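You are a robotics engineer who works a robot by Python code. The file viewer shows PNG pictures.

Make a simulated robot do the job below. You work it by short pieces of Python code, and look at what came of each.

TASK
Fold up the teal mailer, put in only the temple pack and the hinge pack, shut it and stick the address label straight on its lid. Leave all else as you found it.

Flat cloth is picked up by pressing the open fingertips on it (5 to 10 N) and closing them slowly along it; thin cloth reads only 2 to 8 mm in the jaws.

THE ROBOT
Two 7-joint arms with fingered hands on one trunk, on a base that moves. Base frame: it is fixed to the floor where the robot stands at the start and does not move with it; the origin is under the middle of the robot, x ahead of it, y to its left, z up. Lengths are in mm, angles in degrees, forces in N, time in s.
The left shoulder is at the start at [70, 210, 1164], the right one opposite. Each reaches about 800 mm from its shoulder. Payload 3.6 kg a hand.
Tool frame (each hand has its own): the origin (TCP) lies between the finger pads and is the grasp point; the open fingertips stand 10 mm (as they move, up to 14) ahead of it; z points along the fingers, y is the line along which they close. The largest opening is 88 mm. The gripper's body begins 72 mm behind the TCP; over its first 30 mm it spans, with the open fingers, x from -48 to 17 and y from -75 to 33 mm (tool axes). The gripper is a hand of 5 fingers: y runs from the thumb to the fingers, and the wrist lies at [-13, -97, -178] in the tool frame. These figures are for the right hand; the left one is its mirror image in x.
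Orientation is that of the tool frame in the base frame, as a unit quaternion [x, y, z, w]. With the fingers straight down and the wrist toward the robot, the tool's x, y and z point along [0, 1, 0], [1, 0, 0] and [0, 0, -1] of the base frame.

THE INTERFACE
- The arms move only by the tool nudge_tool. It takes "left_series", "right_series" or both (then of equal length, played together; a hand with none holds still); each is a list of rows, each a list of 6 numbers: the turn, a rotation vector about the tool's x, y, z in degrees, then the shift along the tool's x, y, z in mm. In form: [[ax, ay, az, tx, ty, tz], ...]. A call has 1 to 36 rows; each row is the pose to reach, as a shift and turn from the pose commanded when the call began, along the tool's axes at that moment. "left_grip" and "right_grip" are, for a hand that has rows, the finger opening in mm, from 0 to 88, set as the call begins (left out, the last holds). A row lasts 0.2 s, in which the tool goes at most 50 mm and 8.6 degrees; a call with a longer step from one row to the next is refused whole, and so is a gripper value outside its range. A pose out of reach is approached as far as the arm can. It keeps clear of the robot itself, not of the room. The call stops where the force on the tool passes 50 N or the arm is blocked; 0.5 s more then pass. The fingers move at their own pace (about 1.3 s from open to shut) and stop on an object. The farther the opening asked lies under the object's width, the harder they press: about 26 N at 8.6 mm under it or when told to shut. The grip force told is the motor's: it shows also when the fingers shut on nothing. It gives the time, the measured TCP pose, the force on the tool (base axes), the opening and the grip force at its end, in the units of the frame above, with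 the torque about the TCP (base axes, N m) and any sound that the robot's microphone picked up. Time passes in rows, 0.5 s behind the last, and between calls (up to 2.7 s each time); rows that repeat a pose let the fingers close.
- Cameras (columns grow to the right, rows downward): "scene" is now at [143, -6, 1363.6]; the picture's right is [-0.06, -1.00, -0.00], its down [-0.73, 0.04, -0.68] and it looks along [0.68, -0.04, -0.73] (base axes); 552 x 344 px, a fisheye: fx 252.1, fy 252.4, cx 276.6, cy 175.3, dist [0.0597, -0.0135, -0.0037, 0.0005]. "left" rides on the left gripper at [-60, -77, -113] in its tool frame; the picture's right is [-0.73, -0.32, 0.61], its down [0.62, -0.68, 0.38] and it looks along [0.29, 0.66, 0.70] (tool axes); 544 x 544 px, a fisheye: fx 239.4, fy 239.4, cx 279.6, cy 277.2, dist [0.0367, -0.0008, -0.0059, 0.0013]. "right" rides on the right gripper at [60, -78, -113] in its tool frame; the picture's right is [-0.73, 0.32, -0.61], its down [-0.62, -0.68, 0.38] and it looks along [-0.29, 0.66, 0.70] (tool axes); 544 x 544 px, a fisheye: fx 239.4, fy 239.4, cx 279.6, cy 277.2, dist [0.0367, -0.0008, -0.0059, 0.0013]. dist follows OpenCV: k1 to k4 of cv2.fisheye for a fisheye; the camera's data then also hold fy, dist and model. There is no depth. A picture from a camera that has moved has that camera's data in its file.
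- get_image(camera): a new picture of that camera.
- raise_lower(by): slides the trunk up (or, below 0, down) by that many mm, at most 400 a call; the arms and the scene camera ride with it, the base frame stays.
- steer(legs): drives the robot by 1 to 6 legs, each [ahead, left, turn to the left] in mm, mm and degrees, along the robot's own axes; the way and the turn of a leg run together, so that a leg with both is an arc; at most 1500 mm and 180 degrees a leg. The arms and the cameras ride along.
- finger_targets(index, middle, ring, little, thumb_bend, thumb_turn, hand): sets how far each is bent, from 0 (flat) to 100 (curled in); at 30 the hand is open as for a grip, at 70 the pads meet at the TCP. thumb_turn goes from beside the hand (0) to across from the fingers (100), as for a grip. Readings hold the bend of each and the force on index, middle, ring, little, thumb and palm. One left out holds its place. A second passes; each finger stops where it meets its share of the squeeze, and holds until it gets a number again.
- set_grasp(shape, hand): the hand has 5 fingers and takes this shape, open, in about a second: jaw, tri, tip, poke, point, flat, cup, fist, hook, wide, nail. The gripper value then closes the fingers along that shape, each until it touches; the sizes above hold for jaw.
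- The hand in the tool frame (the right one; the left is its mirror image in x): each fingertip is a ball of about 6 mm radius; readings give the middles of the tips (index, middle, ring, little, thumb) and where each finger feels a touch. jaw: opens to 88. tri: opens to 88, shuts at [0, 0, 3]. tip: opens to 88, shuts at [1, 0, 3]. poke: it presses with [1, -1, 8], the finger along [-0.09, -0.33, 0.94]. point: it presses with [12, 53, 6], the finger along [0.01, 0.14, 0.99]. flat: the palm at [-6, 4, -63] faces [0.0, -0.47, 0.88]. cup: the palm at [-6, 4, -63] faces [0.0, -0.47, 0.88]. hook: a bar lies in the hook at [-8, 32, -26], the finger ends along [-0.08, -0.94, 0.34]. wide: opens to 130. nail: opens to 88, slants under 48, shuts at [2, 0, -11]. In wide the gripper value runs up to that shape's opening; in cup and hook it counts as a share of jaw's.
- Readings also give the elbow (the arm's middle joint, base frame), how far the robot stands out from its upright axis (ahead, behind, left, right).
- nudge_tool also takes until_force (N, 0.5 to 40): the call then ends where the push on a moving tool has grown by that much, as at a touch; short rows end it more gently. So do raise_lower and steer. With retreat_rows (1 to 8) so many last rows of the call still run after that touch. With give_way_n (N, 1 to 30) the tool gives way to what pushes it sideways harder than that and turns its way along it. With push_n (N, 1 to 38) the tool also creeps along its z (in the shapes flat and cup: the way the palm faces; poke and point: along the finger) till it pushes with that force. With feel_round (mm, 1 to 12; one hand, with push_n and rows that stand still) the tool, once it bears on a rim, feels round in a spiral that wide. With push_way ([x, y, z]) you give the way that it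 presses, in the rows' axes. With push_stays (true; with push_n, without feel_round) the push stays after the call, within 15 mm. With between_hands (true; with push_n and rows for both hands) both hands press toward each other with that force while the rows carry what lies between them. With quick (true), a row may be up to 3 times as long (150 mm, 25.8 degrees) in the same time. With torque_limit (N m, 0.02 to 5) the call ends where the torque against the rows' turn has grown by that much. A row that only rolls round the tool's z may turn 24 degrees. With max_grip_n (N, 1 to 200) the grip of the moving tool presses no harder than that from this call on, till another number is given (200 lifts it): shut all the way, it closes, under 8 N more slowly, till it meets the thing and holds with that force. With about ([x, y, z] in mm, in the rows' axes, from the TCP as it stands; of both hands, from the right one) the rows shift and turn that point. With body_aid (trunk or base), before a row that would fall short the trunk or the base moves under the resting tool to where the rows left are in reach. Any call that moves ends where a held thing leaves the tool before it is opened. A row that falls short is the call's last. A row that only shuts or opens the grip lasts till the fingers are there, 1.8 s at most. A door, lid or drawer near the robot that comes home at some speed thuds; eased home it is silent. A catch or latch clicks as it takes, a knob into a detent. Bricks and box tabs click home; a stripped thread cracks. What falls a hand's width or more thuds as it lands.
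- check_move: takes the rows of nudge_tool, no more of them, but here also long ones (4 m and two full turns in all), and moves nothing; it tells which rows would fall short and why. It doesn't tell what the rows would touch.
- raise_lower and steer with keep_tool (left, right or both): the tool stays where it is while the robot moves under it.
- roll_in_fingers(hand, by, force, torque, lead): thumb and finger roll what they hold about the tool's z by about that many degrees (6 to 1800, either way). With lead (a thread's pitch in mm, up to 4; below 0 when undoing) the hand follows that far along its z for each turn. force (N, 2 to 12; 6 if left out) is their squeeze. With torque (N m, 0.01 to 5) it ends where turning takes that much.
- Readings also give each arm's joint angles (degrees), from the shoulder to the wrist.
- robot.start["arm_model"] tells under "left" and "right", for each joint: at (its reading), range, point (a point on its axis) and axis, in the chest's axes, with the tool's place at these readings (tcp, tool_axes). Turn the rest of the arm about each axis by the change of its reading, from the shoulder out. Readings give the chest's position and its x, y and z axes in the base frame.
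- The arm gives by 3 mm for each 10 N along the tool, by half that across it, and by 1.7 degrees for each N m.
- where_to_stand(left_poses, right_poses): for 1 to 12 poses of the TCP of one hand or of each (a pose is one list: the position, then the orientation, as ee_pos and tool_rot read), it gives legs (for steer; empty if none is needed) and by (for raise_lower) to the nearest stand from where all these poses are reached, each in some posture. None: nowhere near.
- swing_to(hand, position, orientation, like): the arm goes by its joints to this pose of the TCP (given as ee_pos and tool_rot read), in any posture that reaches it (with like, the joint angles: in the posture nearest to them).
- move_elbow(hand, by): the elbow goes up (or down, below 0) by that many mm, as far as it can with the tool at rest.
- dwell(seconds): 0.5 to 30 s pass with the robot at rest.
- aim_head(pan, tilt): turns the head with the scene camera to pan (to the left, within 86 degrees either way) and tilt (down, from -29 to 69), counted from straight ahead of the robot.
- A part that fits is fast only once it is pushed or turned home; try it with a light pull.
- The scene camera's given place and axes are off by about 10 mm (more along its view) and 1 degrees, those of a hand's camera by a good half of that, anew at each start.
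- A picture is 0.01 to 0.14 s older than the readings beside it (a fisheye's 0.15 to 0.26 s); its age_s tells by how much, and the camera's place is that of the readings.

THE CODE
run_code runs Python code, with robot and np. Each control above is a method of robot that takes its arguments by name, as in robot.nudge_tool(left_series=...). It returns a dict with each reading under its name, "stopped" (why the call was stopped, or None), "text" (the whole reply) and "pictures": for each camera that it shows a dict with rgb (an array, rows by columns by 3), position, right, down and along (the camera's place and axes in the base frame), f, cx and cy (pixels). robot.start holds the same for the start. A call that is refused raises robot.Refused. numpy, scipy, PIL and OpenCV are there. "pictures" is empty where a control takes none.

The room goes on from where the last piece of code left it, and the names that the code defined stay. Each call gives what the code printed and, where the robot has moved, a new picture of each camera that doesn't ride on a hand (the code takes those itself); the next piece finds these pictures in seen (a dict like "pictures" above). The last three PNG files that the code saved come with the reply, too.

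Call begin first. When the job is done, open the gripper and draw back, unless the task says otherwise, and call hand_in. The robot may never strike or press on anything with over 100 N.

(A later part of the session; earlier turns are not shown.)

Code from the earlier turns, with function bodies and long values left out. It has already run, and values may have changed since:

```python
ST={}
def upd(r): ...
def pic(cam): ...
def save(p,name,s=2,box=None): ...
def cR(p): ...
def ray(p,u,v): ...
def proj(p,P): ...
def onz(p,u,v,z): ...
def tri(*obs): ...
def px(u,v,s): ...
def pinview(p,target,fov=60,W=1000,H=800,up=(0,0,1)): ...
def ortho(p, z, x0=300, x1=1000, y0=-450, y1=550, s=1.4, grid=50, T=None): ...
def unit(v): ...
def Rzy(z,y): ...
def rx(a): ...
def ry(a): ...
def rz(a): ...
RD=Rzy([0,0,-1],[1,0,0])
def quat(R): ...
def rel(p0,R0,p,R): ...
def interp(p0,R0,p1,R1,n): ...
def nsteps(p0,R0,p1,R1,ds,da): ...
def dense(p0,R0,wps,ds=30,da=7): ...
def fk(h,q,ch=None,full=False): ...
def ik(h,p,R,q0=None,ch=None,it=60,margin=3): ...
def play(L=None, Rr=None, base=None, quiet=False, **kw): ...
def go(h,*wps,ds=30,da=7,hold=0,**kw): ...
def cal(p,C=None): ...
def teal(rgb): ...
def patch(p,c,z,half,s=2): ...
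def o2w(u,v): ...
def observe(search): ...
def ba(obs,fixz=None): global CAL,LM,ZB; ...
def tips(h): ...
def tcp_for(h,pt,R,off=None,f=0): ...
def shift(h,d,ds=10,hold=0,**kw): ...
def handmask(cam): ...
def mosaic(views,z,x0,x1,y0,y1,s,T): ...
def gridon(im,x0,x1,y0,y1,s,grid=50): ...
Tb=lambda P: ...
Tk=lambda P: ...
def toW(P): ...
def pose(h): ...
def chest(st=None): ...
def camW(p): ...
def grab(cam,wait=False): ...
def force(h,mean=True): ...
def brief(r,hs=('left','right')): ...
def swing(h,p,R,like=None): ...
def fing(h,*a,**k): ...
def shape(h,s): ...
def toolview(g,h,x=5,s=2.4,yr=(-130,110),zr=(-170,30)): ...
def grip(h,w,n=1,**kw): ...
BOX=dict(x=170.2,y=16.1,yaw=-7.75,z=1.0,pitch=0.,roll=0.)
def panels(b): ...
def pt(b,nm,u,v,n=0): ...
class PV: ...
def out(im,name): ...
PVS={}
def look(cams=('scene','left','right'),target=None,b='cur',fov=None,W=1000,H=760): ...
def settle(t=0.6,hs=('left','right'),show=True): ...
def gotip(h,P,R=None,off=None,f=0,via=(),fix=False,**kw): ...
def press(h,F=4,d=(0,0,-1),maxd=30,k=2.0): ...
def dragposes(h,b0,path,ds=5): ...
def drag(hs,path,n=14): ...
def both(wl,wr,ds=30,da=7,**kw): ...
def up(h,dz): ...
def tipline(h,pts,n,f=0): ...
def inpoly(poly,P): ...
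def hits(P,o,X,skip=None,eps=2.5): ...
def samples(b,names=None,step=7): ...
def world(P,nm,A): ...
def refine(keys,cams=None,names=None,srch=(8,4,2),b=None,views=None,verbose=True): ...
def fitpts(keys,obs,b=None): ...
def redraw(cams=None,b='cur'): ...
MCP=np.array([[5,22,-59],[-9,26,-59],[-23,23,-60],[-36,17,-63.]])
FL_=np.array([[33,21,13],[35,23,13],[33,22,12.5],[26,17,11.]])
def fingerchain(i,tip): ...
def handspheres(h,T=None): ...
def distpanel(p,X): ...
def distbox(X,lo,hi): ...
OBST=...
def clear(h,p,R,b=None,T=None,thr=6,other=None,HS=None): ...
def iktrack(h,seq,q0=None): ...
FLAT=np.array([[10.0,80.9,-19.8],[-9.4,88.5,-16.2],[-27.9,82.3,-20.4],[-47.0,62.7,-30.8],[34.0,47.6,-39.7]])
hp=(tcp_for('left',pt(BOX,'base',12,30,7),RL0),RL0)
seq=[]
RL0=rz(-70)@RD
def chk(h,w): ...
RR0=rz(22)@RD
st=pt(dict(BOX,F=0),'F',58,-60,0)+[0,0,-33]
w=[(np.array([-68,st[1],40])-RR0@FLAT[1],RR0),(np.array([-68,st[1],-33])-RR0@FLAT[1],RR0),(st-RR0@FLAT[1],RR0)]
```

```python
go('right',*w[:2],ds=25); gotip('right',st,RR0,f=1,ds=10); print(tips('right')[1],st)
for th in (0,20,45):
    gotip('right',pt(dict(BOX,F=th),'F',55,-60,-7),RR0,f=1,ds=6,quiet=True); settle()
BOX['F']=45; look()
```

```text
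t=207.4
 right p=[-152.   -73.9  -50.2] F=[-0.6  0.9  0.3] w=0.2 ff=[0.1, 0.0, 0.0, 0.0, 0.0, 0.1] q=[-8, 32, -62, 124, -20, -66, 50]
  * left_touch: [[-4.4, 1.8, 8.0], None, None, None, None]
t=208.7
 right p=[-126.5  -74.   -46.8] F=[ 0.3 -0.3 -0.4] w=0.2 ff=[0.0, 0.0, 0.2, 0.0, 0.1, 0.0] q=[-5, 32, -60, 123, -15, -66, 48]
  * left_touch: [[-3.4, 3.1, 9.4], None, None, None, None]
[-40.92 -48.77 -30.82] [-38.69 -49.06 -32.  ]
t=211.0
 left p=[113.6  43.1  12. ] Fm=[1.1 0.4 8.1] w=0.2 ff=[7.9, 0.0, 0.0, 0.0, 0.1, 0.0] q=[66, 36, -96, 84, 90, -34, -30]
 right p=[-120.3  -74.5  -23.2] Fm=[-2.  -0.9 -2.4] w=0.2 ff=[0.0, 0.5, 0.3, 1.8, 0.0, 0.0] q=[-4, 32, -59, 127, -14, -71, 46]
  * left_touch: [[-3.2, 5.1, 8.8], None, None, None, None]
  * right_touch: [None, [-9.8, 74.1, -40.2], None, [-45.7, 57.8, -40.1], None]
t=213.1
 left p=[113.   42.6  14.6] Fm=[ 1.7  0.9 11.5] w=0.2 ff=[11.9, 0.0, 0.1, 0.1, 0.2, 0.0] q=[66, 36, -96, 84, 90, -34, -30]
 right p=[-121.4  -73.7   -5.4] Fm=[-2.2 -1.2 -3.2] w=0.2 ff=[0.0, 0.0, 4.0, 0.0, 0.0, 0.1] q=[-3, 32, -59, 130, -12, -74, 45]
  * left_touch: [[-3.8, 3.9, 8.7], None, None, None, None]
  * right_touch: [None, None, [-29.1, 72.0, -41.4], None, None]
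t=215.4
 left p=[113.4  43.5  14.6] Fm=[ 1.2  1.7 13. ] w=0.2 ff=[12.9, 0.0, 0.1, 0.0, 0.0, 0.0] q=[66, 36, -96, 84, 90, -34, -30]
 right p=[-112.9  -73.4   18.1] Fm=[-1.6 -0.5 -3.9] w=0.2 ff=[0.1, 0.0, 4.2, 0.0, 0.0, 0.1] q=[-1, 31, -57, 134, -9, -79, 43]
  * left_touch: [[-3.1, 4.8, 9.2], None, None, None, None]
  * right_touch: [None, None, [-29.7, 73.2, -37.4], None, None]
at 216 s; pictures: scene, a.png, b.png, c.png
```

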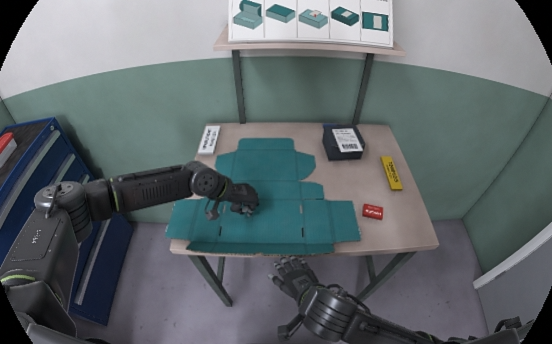

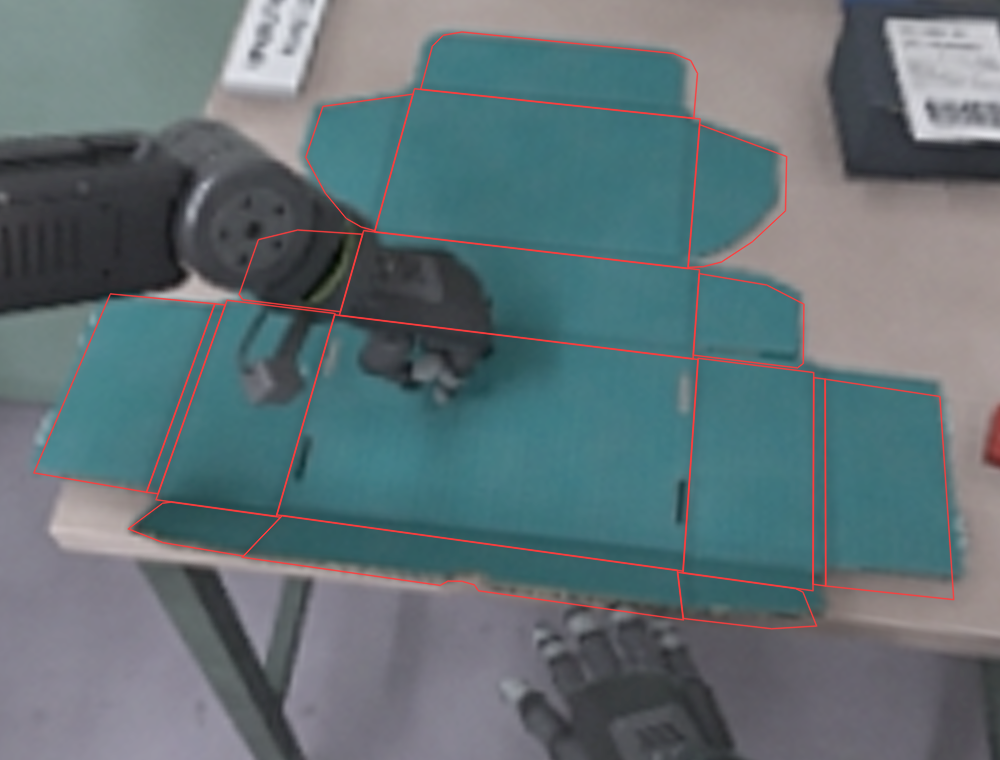

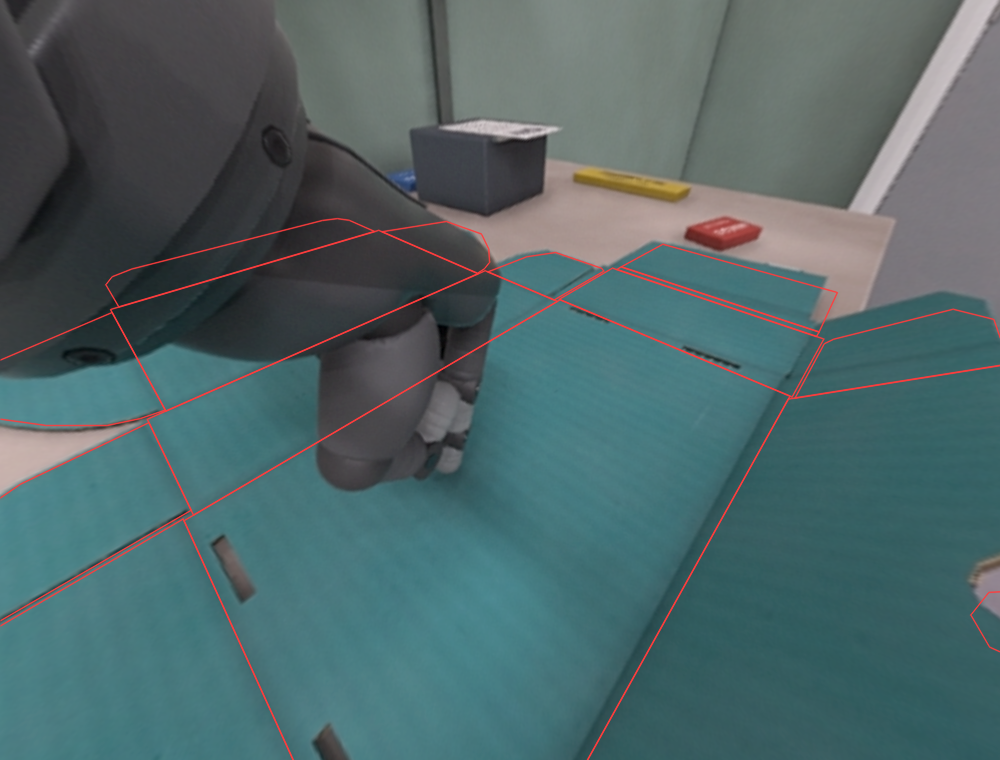

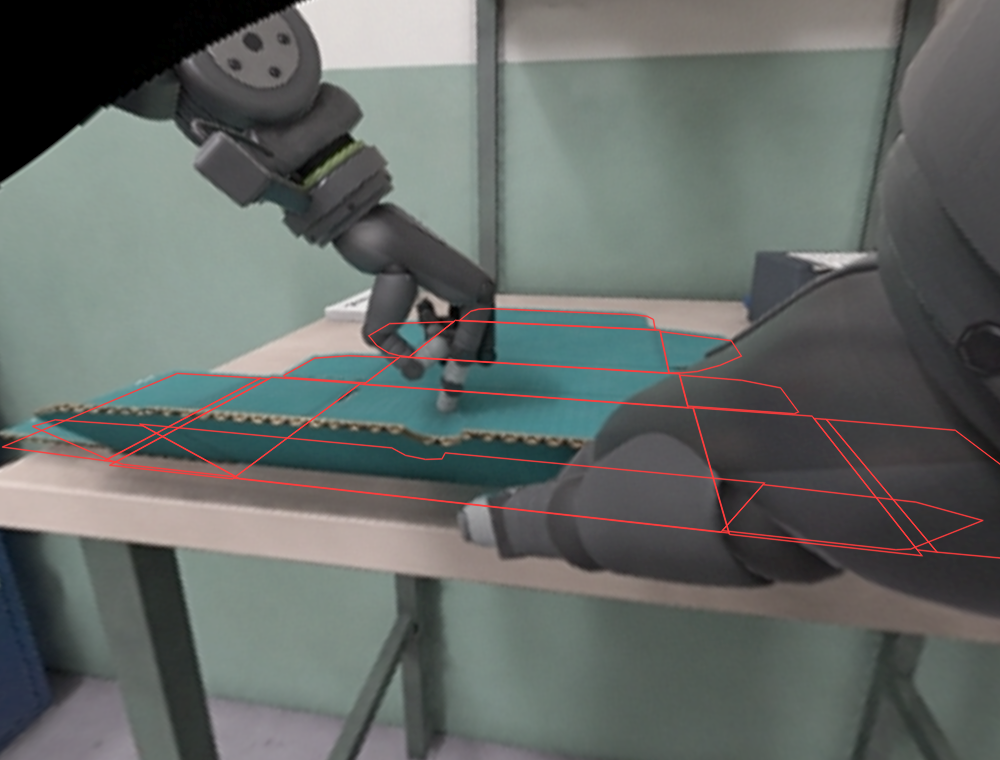

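```python
BOX.update(yaw=0,x=97,z=5,pitch=3,F=45); refine('x y yaw z pitch F',names=['base','F','FL','FR'])
gotip('right',[-75,-40,5],RR0,f=1,ds=6,quiet=True); settle()
BOX.update(z=1,pitch=0,F=20); look(); refine('x y yaw',names=['SL','SR','IL','IR','WL','WR','tuck','BL','BR']);refine('F',srch=(14,8,4,2)); redraw()
```

```text
{'x': 99.4, 'y': 5.9, 'yaw': -0.2, 'z': 3.9, 'pitch': 3.9, 'F': 38.4} n [205, 168, 68] med 0.4
t=219.0
 left p=[113.   41.4  12.3] Fm=[ 2.4 -1.4  6.1] w=0.2 ff=[6.1, 0.0, 0.0, 0.0, 0.0, 0.0] q=[66, 36, -96, 84, 90, -33, -30]
 right p=[-159.6  -68.1  -10. ] Fm=[-0.2  0.  -0.1] w=0.2 ff=[0.0, 0.0, 0.0, 0.0, 0.0, 0.0] q=[-8, 32, -63, 132, -21, -74, 48]
  * left_touch: [[-4.7, 6.8, 8.9], None, None, None, None]
{'x': 104.8, 'y': 2.5, 'yaw': 1.9} n [402, 221, 231] med 0.51
{'F': 18.4} n [833, 484, 451] med 0.65
at 219 s; pictures: scene, a.png, b.png, c.png
```

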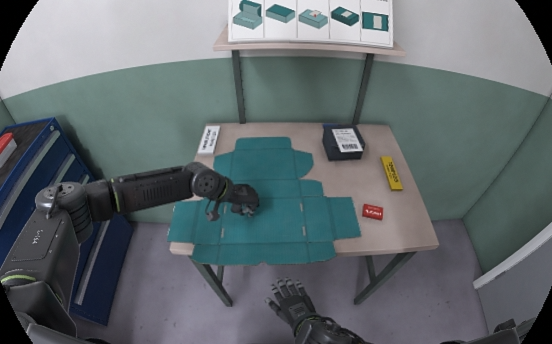

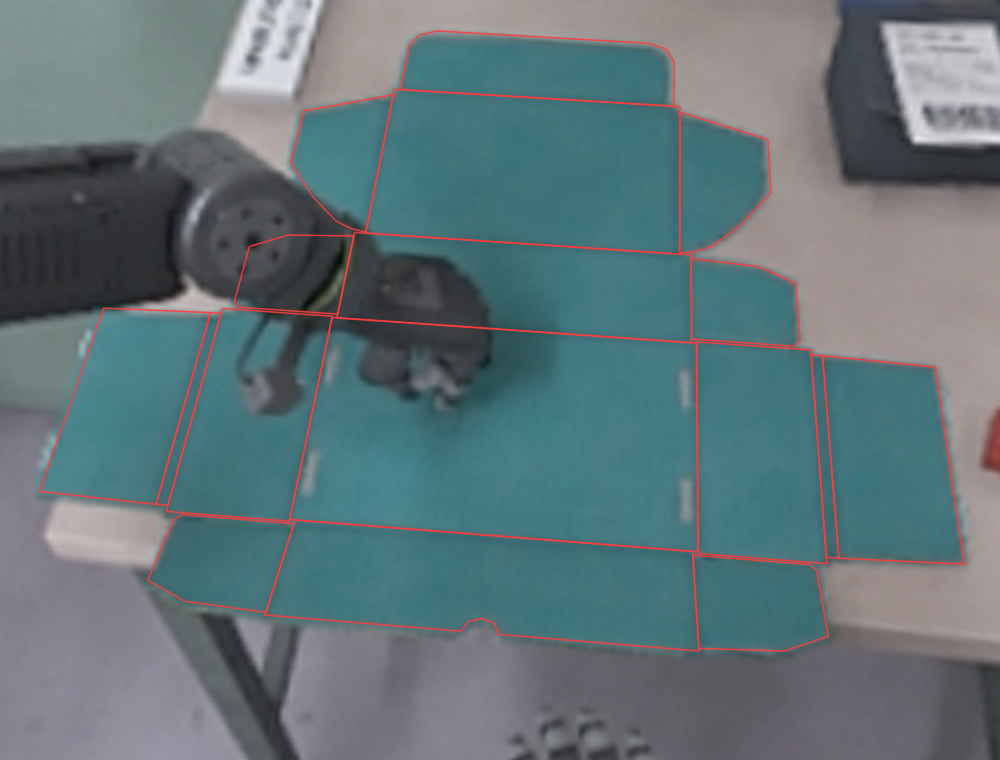

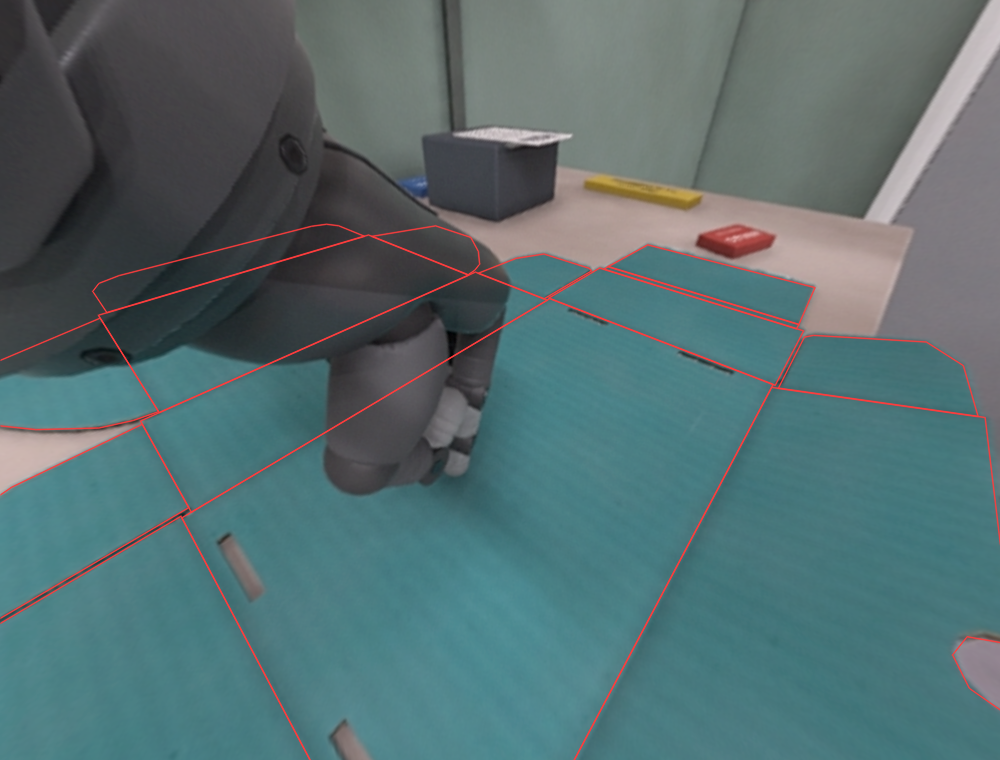

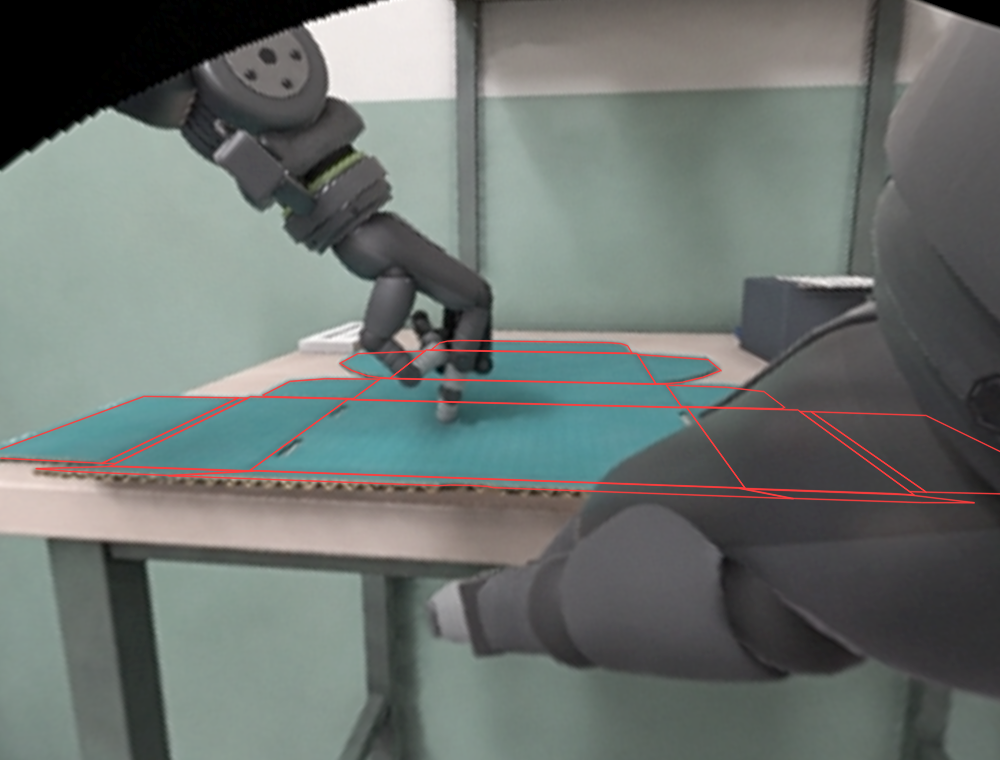

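```python
def press(h,F=4,d=(0,0,-1),maxd=30,k=2.5,show=True):
    d=unit(d); r=shift(h,d*maxd,ds=2,until_force=min(F,3),quiet=True) if maxd else None
    for i in range(5):
        f=-settle(0.6,show=False)[h]@d
        if abs(F-f)<0.2*F or i==4: break
        shift(h,d*np.clip((F-f)/k,-4,4),quiet=True)
    if show: print(h,'pressing',round(f,1),'tip',tips(h)[0],ST[h+'_finger forces'])
_play=play
def play(L=None,Rr=None,base=None,quiet=False,**kw):
    seqs={h:list(s) for h,s in(('left',L),('right',Rr)) if s}
    n=max(len(s) for s in seqs.values())
    for h in seqs: seqs[h]+= [seqs[h][-1]]*(n-len(seqs[h]))
    b={h:(base[h] if base and h in base else pose(h)) for h in seqs}
    i=0
    while i<n:
        j=min(n,i+36)
        a={h+'_series':[rel(*b[h],*x) for x in seqs[h][i:j]] for h in seqs}
        r=upd(robot.nudge_tool(**a,**kw))
        short=any('out of reach' in k for k in r)
        if r['stopped'] or short: break
        b={h:seqs[h][j-1] for h in seqs}; i=j
    expected=r['stopped'] and 'as much as was asked' in r['stopped']
    if not quiet or short or (r['stopped'] and not expected) or any('sound' in k or 'heard' in k for k in r): brief(r,tuple(seqs))
    return r
shift('left',[0,0,20],quiet=True)
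RL0=rz(-78)@RD
gotip('left',pt(BOX,'base',-26,5,18),RL0,quiet=True)
press('left',14)
RR0=rz(30)@RD
for th in (20,60,90,118):
    b=dict(BOX,F=th); p=pt(b,'F',58,20,-7)-RR0@FLAT[1]
    print(th,clear('right',p,RR0,b,other=pose('left')),clear('left',*pose('left'),b))
chk('right',[(np.array([-65,20,-5])-RR0@FLAT[1],RR0)]+[(pt(dict(BOX,F=th),'F',58,20,-7)-RR0@FLAT[1],RR0) for th in range(10,130,20)])
```

```text
left pressing 13.6 tip [74.83 14.87  9.15] [13.3, 0.0, 0.1, 0.0, 0.1, 0.0]
20 ['F/ring3:-7', 'F/mid3:-6', 'F/lit3:0'] ['base/idx3:1', 'table/idx3:3']
60 ['F/lit3:-5', 'F/ring3:-4', 'F/mid3:-1'] ['base/idx3:1', 'table/idx3:3']
90 ['F/ring3:-3', 'F/mid3:-1', 'F/lit3:3', 'other/mid3:2'] ['base/idx3:1', 'table/idx3:3']
118 ['F/mid3:-1', 'F/ring3:-0', 'other/mid3:-20', 'other/idx3:-10', 'other/ring3:-8', 'other/lit3:-3'] ['base/idx3:1', 'F/th1:-11', 'F/palm:4', 'F/idx1:5', 'table/idx3:3']
every row is in reach
at 228 s; pictures: scene
```

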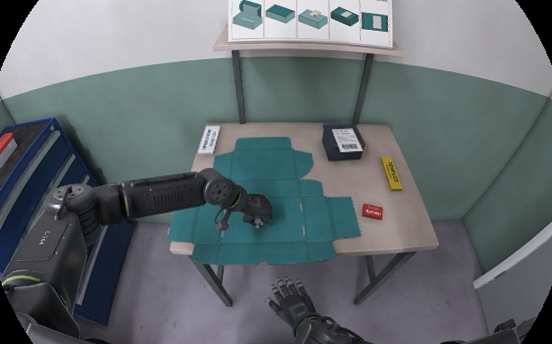

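```python
gotip('right',[-65,20,-2],RR0,f=1,ds=15,quiet=True)
def arc(h,nm,ths,r,v,R,f=1,off=None,n=-7,step=5,b=None,**kw):
    b=b or BOX; T=np.arange(ths[0],ths[1]+1e-6*np.sign(ths[1]-ths[0]),step*np.sign(ths[1]-ths[0])); 
    if abs(T[-1]-ths[1])>0.01: T=np.r_[T,ths[1]]
    w=[]
    for t in T:
        Rt=R(t) if callable(R) else R
        w.append((tcp_for(h,pt(dict(b,**{nm:t}),nm,r,v,n),Rt,off,f),Rt))
    return w
go('right',*arc('right','F',(5,60),58,20,RR0),ds=8,quiet=True); settle()
go('right',*arc('right','F',(65,88),58,20,RR0),ds=8,quiet=True); settle()
BOX['F']=90; look(); refine('x y yaw',names=['SL','SR','IL','IR','WL','WR','tuck','BL','BR']);refine('F',srch=(14,8,4,2)); redraw()
```

```text
t=233.8
 left p=[80.8 11.1 11.3] Fm=[-1.8  7.9 23.7] w=0.2 ff=[23.5, 0.1, 0.0, 0.0, 0.0, 0.1] q=[64, 33, -96, 86, 89, -36, -33]
 right p=[-86.3 -15.5  33.3] Fm=[-2.5 -0.5 -2.9] w=0.2 ff=[0.0, 0.0, 1.9, 1.2, 0.1, 0.0] q=[4, 19, -56, 127, -4, -81, 30]
  * left_touch: [[-4.0, 4.0, 9.7], None, None, None, None]
  * right_touch: [None, None, [-30.1, 87.4, -19.1], [-50.0, 69.8, -32.4], None]
t=236.5
 left p=[79.3  9.4 11. ] Fm=[-0.6  6.2 23.1] w=0.2 ff=[22.8, 0.0, 0.0, 0.0, 0.0, 0.1] q=[64, 33, -96, 86, 89, -36, -33]
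 right p=[-62.8 -18.1  38.2] Fm=[-3.2  0.3 -1.4] w=0.2 ff=[0.1, 0.1, 3.6, 0.1, 0.0, 0.1] q=[-1, 12, -46, 126, -4, -81, 18]
  * left_touch: [[-4.2, 3.8, 8.0], None, None, None, None]
  * right_touch: [None, None, [-32.2, 90.4, -22.7], None, None]
{'x': 107.2, 'y': -1.8, 'yaw': 3.1} n [355, 123, 82] med 0.49
{'F': 88.9} n [718, 291, 203] med 0.75
at 236 s; pictures: scene, a.png, b.png, c.png
```

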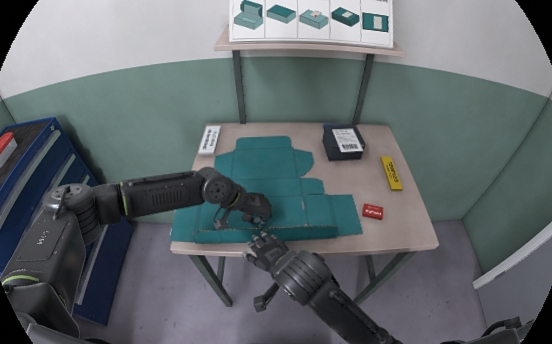

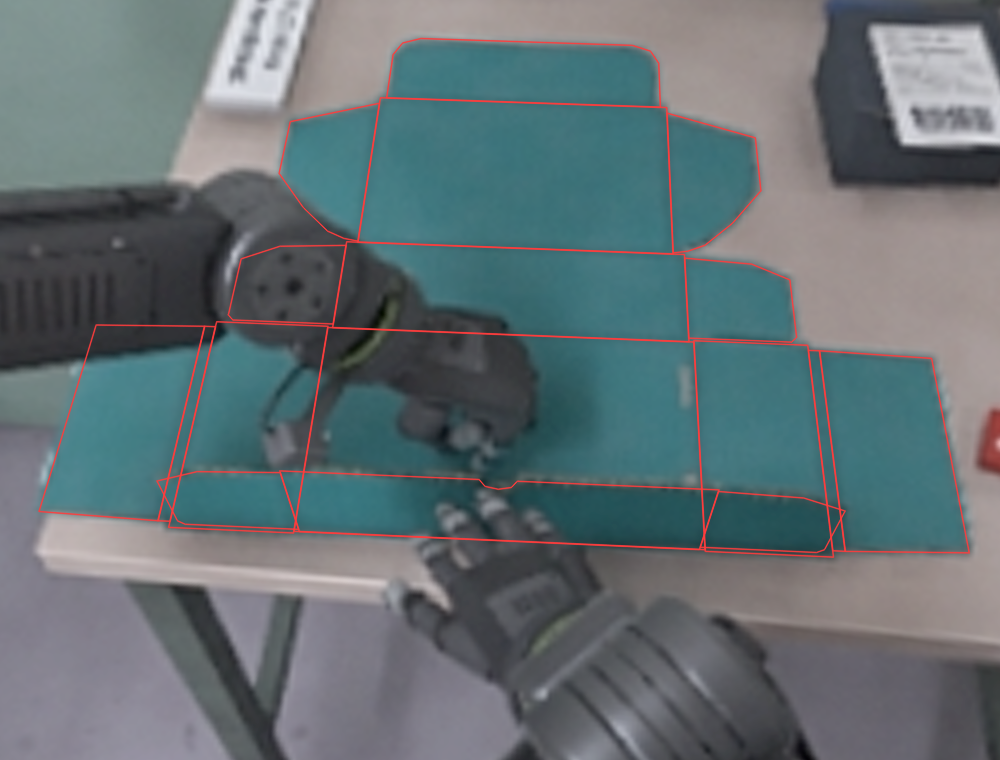

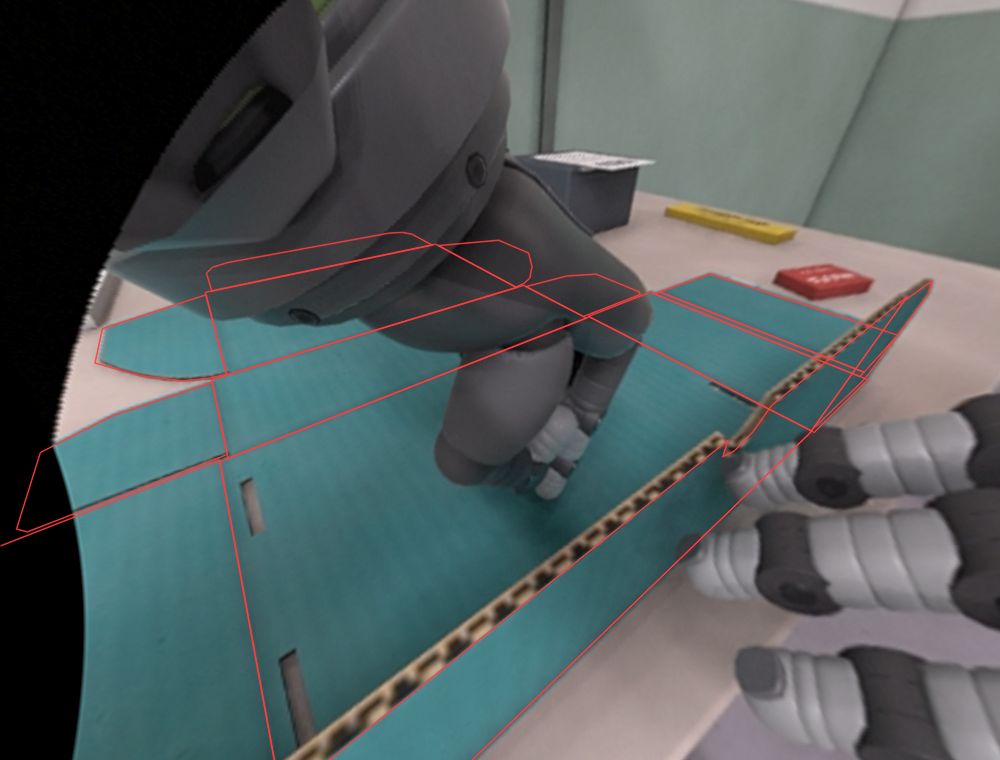

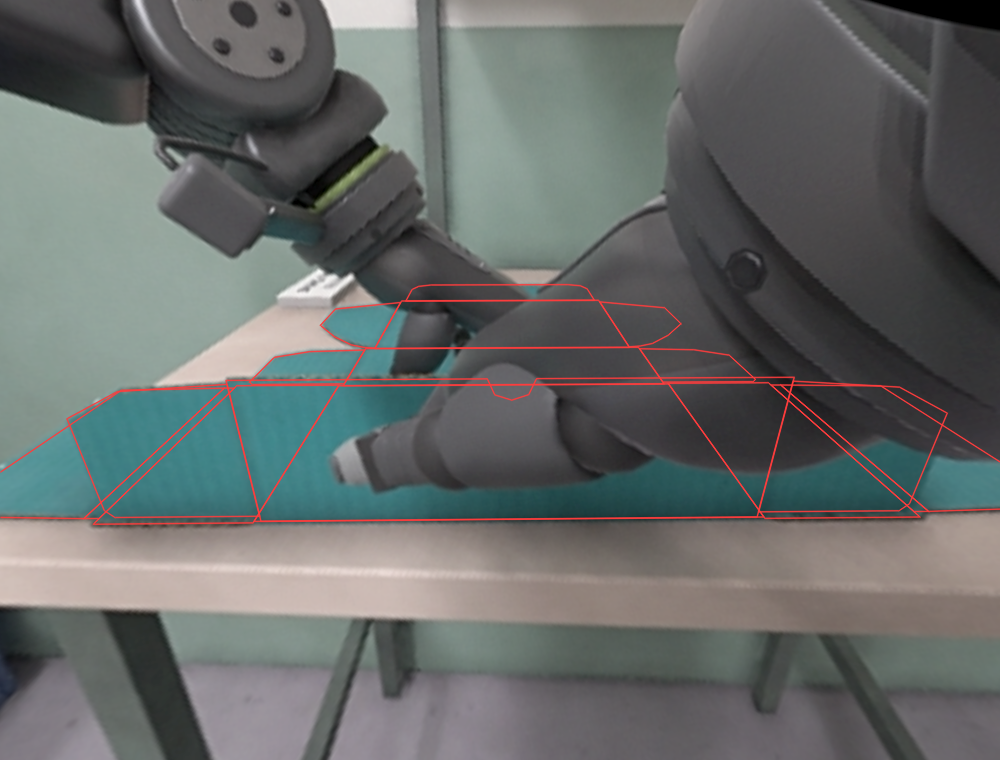

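```python
shift('right',[-45,0,-8],ds=8,quiet=True); settle()
BOX['F']=66; look(); refine('x y yaw',names=['SL','SR','IL','IR','WL','WR','tuck','BL','BR']);refine('F',srch=(14,8,4,2),names=['F','FL','FR']); redraw(['left'])
shift('left',[0,0,22],quiet=True)
RL0=rz(-82)@RD
gotip('left',pt(BOX,'base',-4,22,18),RL0,quiet=True)
press('left',14)
for th in (90,118):
    b=dict(BOX,F=th); p=pt(b,'F',55,45,-7)-RR0@FLAT[1]
    print(th,clear('right',p,RR0,b,other=pose('left')),clear('left',*pose('left'),b))
```

```text
t=239.6
 left p=[79.5  9.1 10.8] Fm=[-0.6  5.4 22.8] w=0.2 ff=[22.6, 0.1, 0.0, 0.1, 0.0, 0.0] q=[64, 33, -96, 86, 89, -36, -33]
 right p=[-107.1  -18.8   33.2] Fm=[0.4 0.2 0. ] w=0.2 ff=[0.0, 0.1, 0.0, 0.1, 0.0, 0.0] q=[-8, 14, -49, 130, -10, -79, 21]
  * left_touch: [[-4.2, 4.0, 8.4], None, None, None, None]
{'x': 108.2, 'y': -1.9, 'yaw': 3.0} n [359, 145, 109] med 0.62
{'F': 58.2} n [64, 78, 40] med 0.5
left pressing 14.2 tip [104.94  20.4    8.19] [14.9, 0.0, 0.2, 0.1, 0.0, 0.0]
90 ['F/ring3:-3', 'F/mid3:-1'] ['base/idx3:0', 'table/idx3:2']
118 ['F/mid3:-1', 'F/ring3:-1', 'other/mid3:0'] ['base/idx3:0', 'table/idx3:2']
at 248 s; pictures: scene, b.png, c.png, a.png
```

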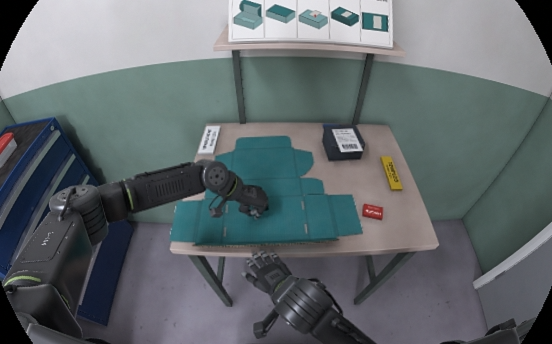

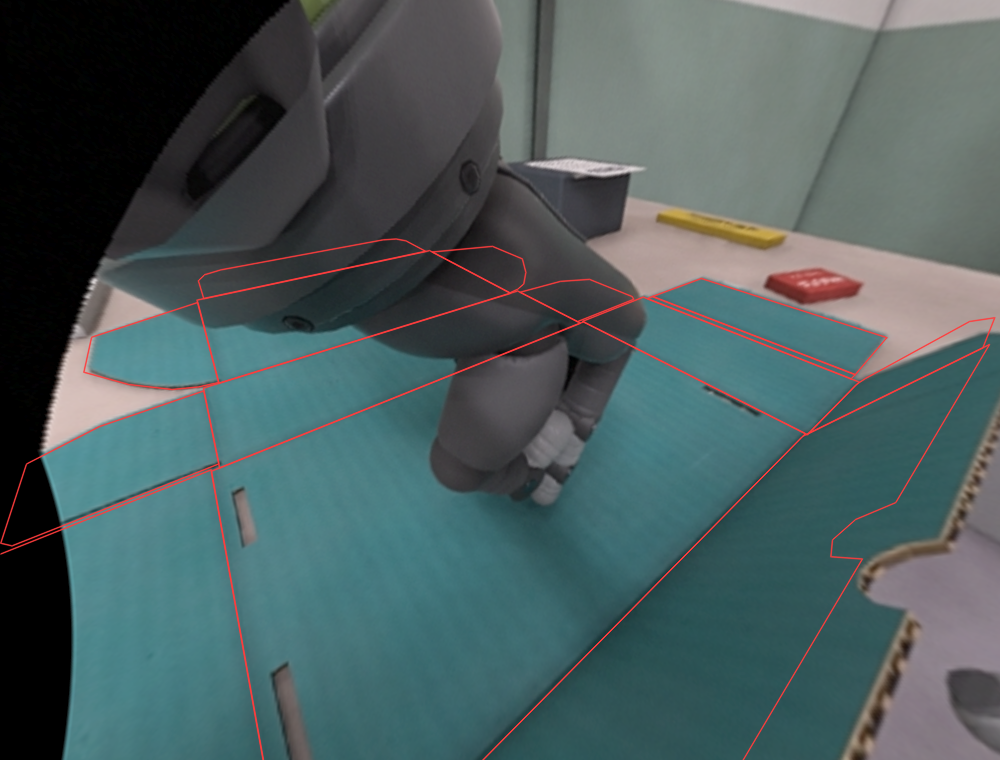

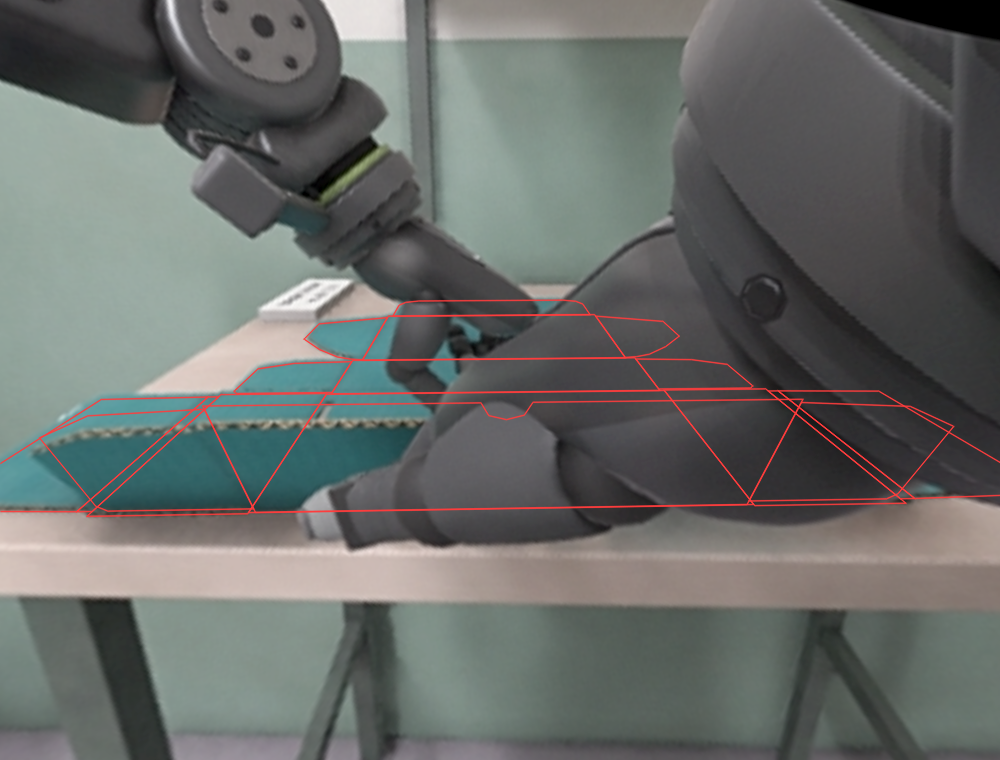

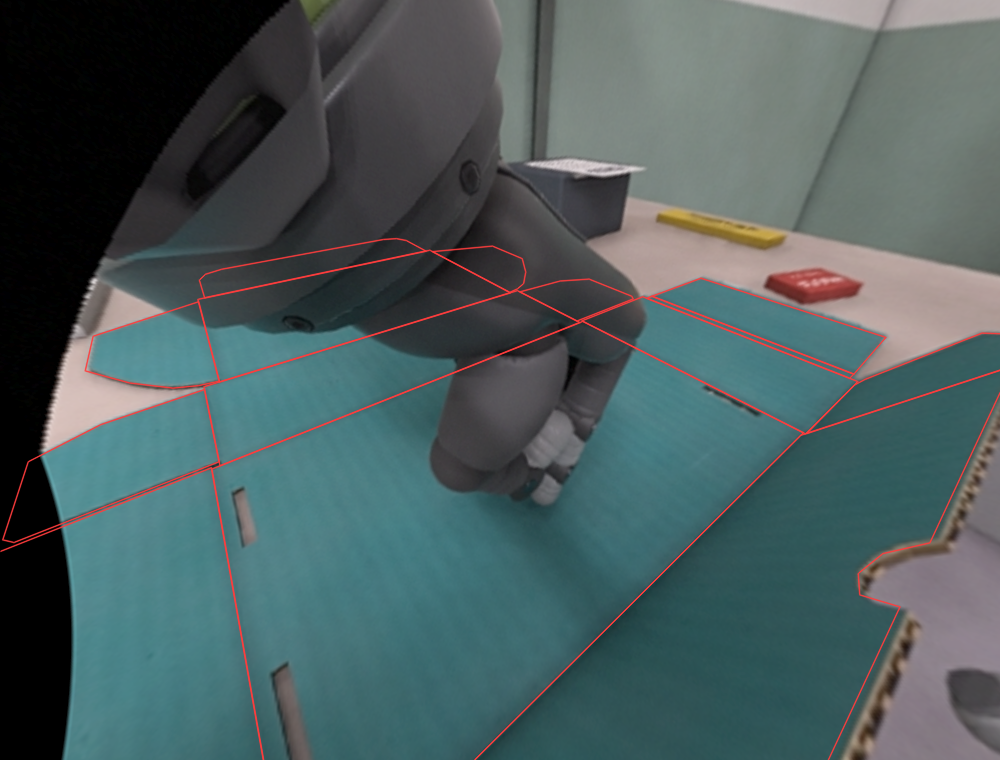

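```python
BOX['F']=57
w=arc('right','F',(45,122),55,45,RR0)
go('right',w[0],ds=15,quiet=True); go('right',*w[1:],ds=8,quiet=True); settle()
BOX['F']=122; look(('left','scene')); refine('x y yaw',cams=('left','scene'),names=['SL','SR','IL','IR','WL','WR','tuck','BL','BR']);refine('F',cams=('left','scene'),srch=(14,8,4,2),names=['F','FL','FR']); out(PVS['left'].draw(BOX),'c.png')
go('right',*arc('right','F',(115,55),55,45,RR0,step=10),ds=12,quiet=True); settle()
BOX['F']=82; look(('left','scene')); refine('x y yaw',cams=('left','scene'),names=['SL','SR','IL','IR','WL','WR','tuck','BL','BR']);refine('F',cams=('left','scene'),srch=(14,8,4,2),names=['F','FL','FR']); redraw(('left','scene'))
```

```text
t=253.2
 left p=[107.3  18.9  10.2] Fm=[-1.6  3.1 15.4] w=0.2 ff=[15.8, 0.0, 0.0, 0.0, 0.0, 0.0] q=[63, 31, -91, 78, 98, -42, -48]
 right p=[-27.    2.7  36.1] Fm=[-4.5  0.3  1.3] w=0.2 ff=[0.0, 4.0, 0.0, 0.1, 0.0, 0.0] q=[0, 2, -40, 117, -5, -79, 10]
  * left_touch: [[-4.7, 2.0, 7.9], None, None, None, None]
  * right_touch: [None, [-11.4, 95.5, -16.0], None, None, None]
{'x': 108.2, 'y': -3.5, 'yaw': 3.3} n [123, 364] med 0.47
{'F': 124.2} n [45, 99] med 0.49
t=255.9
 left p=[107.5  18.8  10.2] Fm=[-2.   2.9 15.6] w=0.2 ff=[16.2, 0.1, 0.0, 0.0, 0.0, 0.0] q=[63, 31, -91, 78, 98, -42, -48]
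 right p=[-86.9  -2.2  24.2] Fm=[0.1 0.  0.2] w=0.2 ff=[0.1, 0.0, 0.1, 0.1, 0.1, 0.1] q=[-10, 5, -44, 124, -12, -78, 13]
  * left_touch: [[-4.2, 2.0, 8.4], None, None, None, None]
{'x': 108.2, 'y': -3.4, 'yaw': 3.2} n [165, 387] med 0.49
{'F': 84.9} n [59, 124] med 0.82
at 256 s; pictures: scene, c.png, a.png, b.png
```

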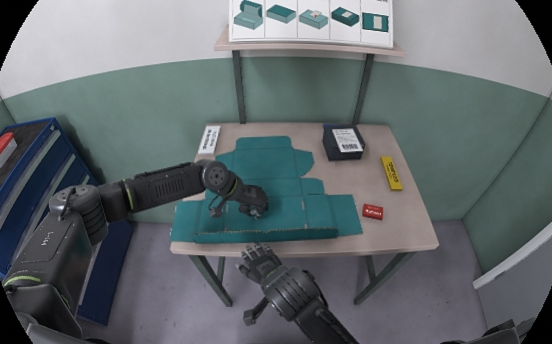

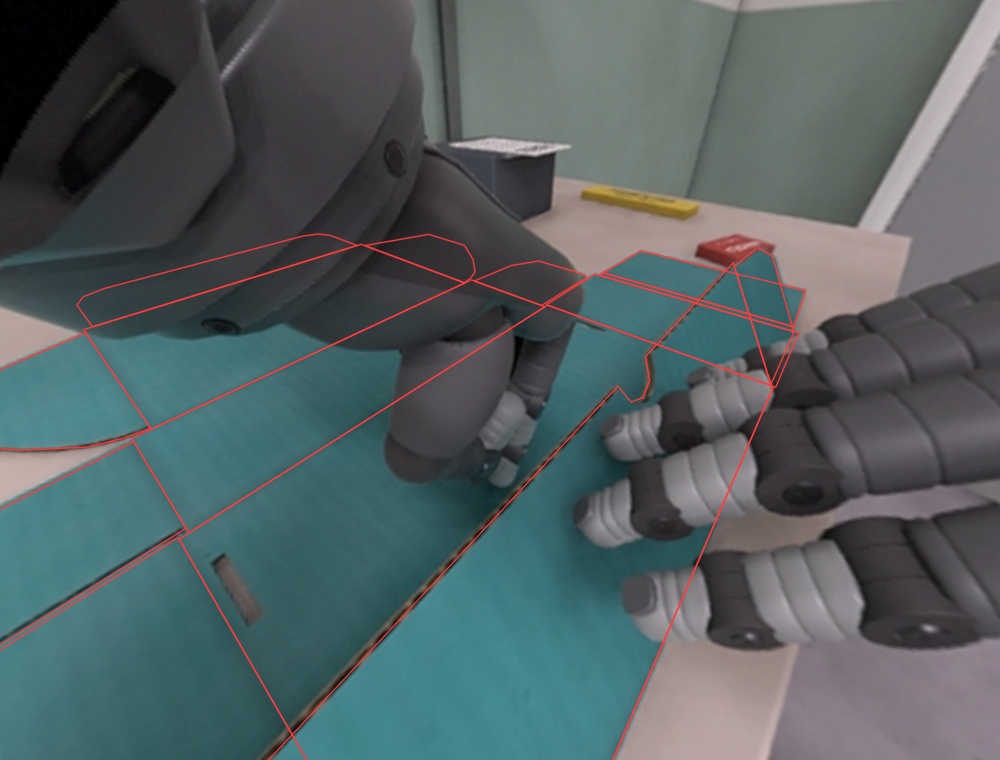

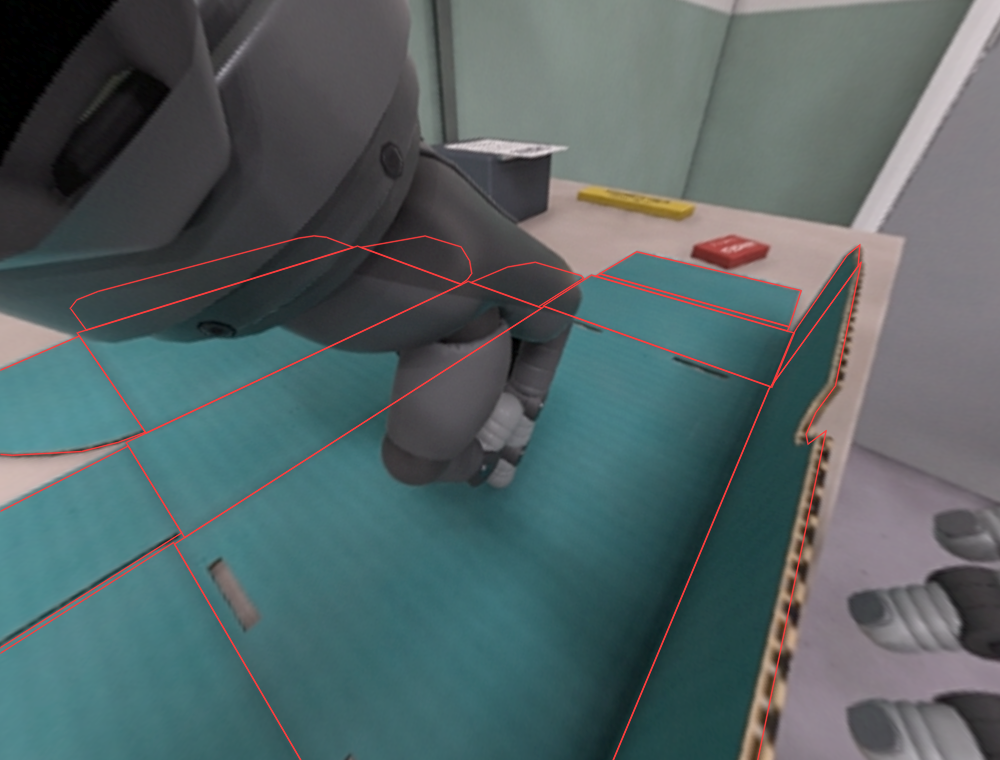

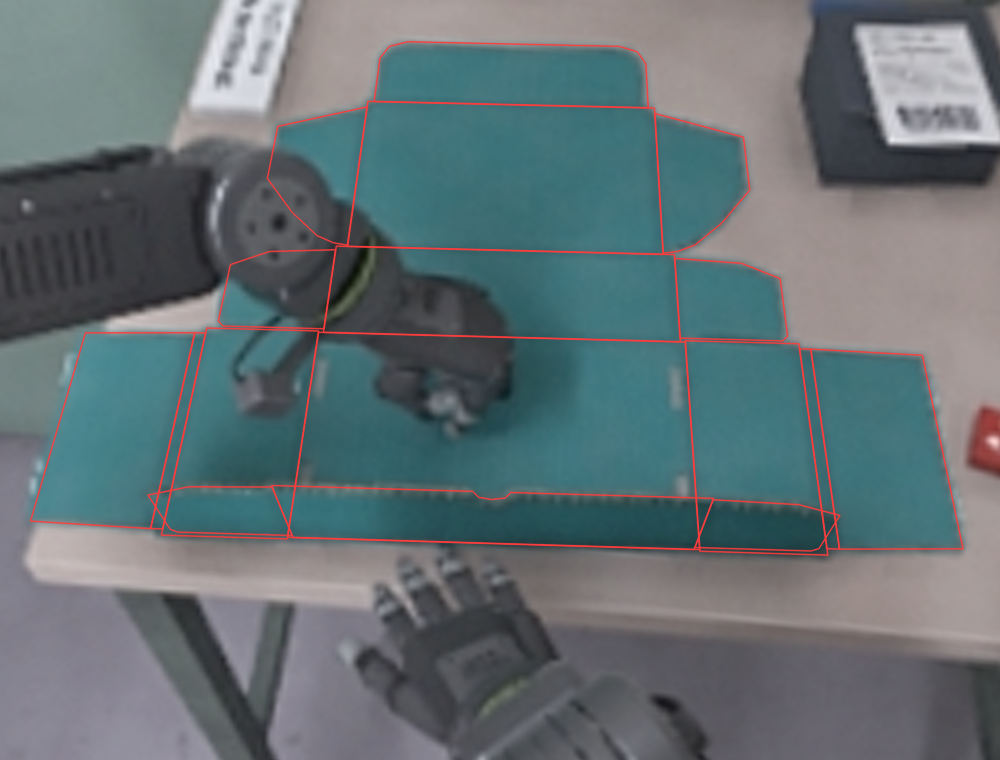

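```python
def meas(keys,names,cams=('left','scene'),posefit=True,srch=(12,8,4,2),fixed=None):
    look(cams)
    if posefit: refine('x y yaw',cams=cams,names=fixed or ['base','SL','SR','IL','IR','WL','WR','tuck','BL','BR'])
    if keys: refine(keys,cams=cams,srch=srch,names=names)
    redraw(cams)
w=arc('right','F',(70,127),55,45,RR0)
go('right',*w,ds=8,quiet=True); settle(show=False)
BOX['F']=128; meas('F',['F','FL','FR'])
go('right',*arc('right','F',(120,55),55,45,RR0,step=10),ds=12,quiet=True); settle(3)
BOX['F']=88; meas('F',['F','FL','FR'])
```

```text
{'x': 107.8, 'y': -2.6, 'yaw': 3.2} n [149, 412] med 0.5
{'F': 129.9} n [50, 103] med 0.38
t=265.3
 left p=[107.5  18.8  10.2] Fm=[-2.3  3.2 16.2] w=0.2 ff=[16.2, 0.0, 0.0, 0.1, 0.1, 0.1] q=[63, 31, -91, 78, 98, -42, -48]
 right p=[-85.9  -0.5  23.9] Fm=[ 0.1 -0.  -0. ] w=0.2 ff=[0.0, 0.1, 0.0, 0.0, 0.0, 0.0] q=[-9, 7, -45, 124, -11, -77, 15]
  * left_touch: [[-3.7, 3.6, 8.5], None, None, None, None]
{'x': 106.5, 'y': -3.5, 'yaw': 3.4} n [215, 445] med 0.49
{'F': 93.6} n [57, 133] med 0.5
at 265 s; pictures: scene, a.png, b.png
```

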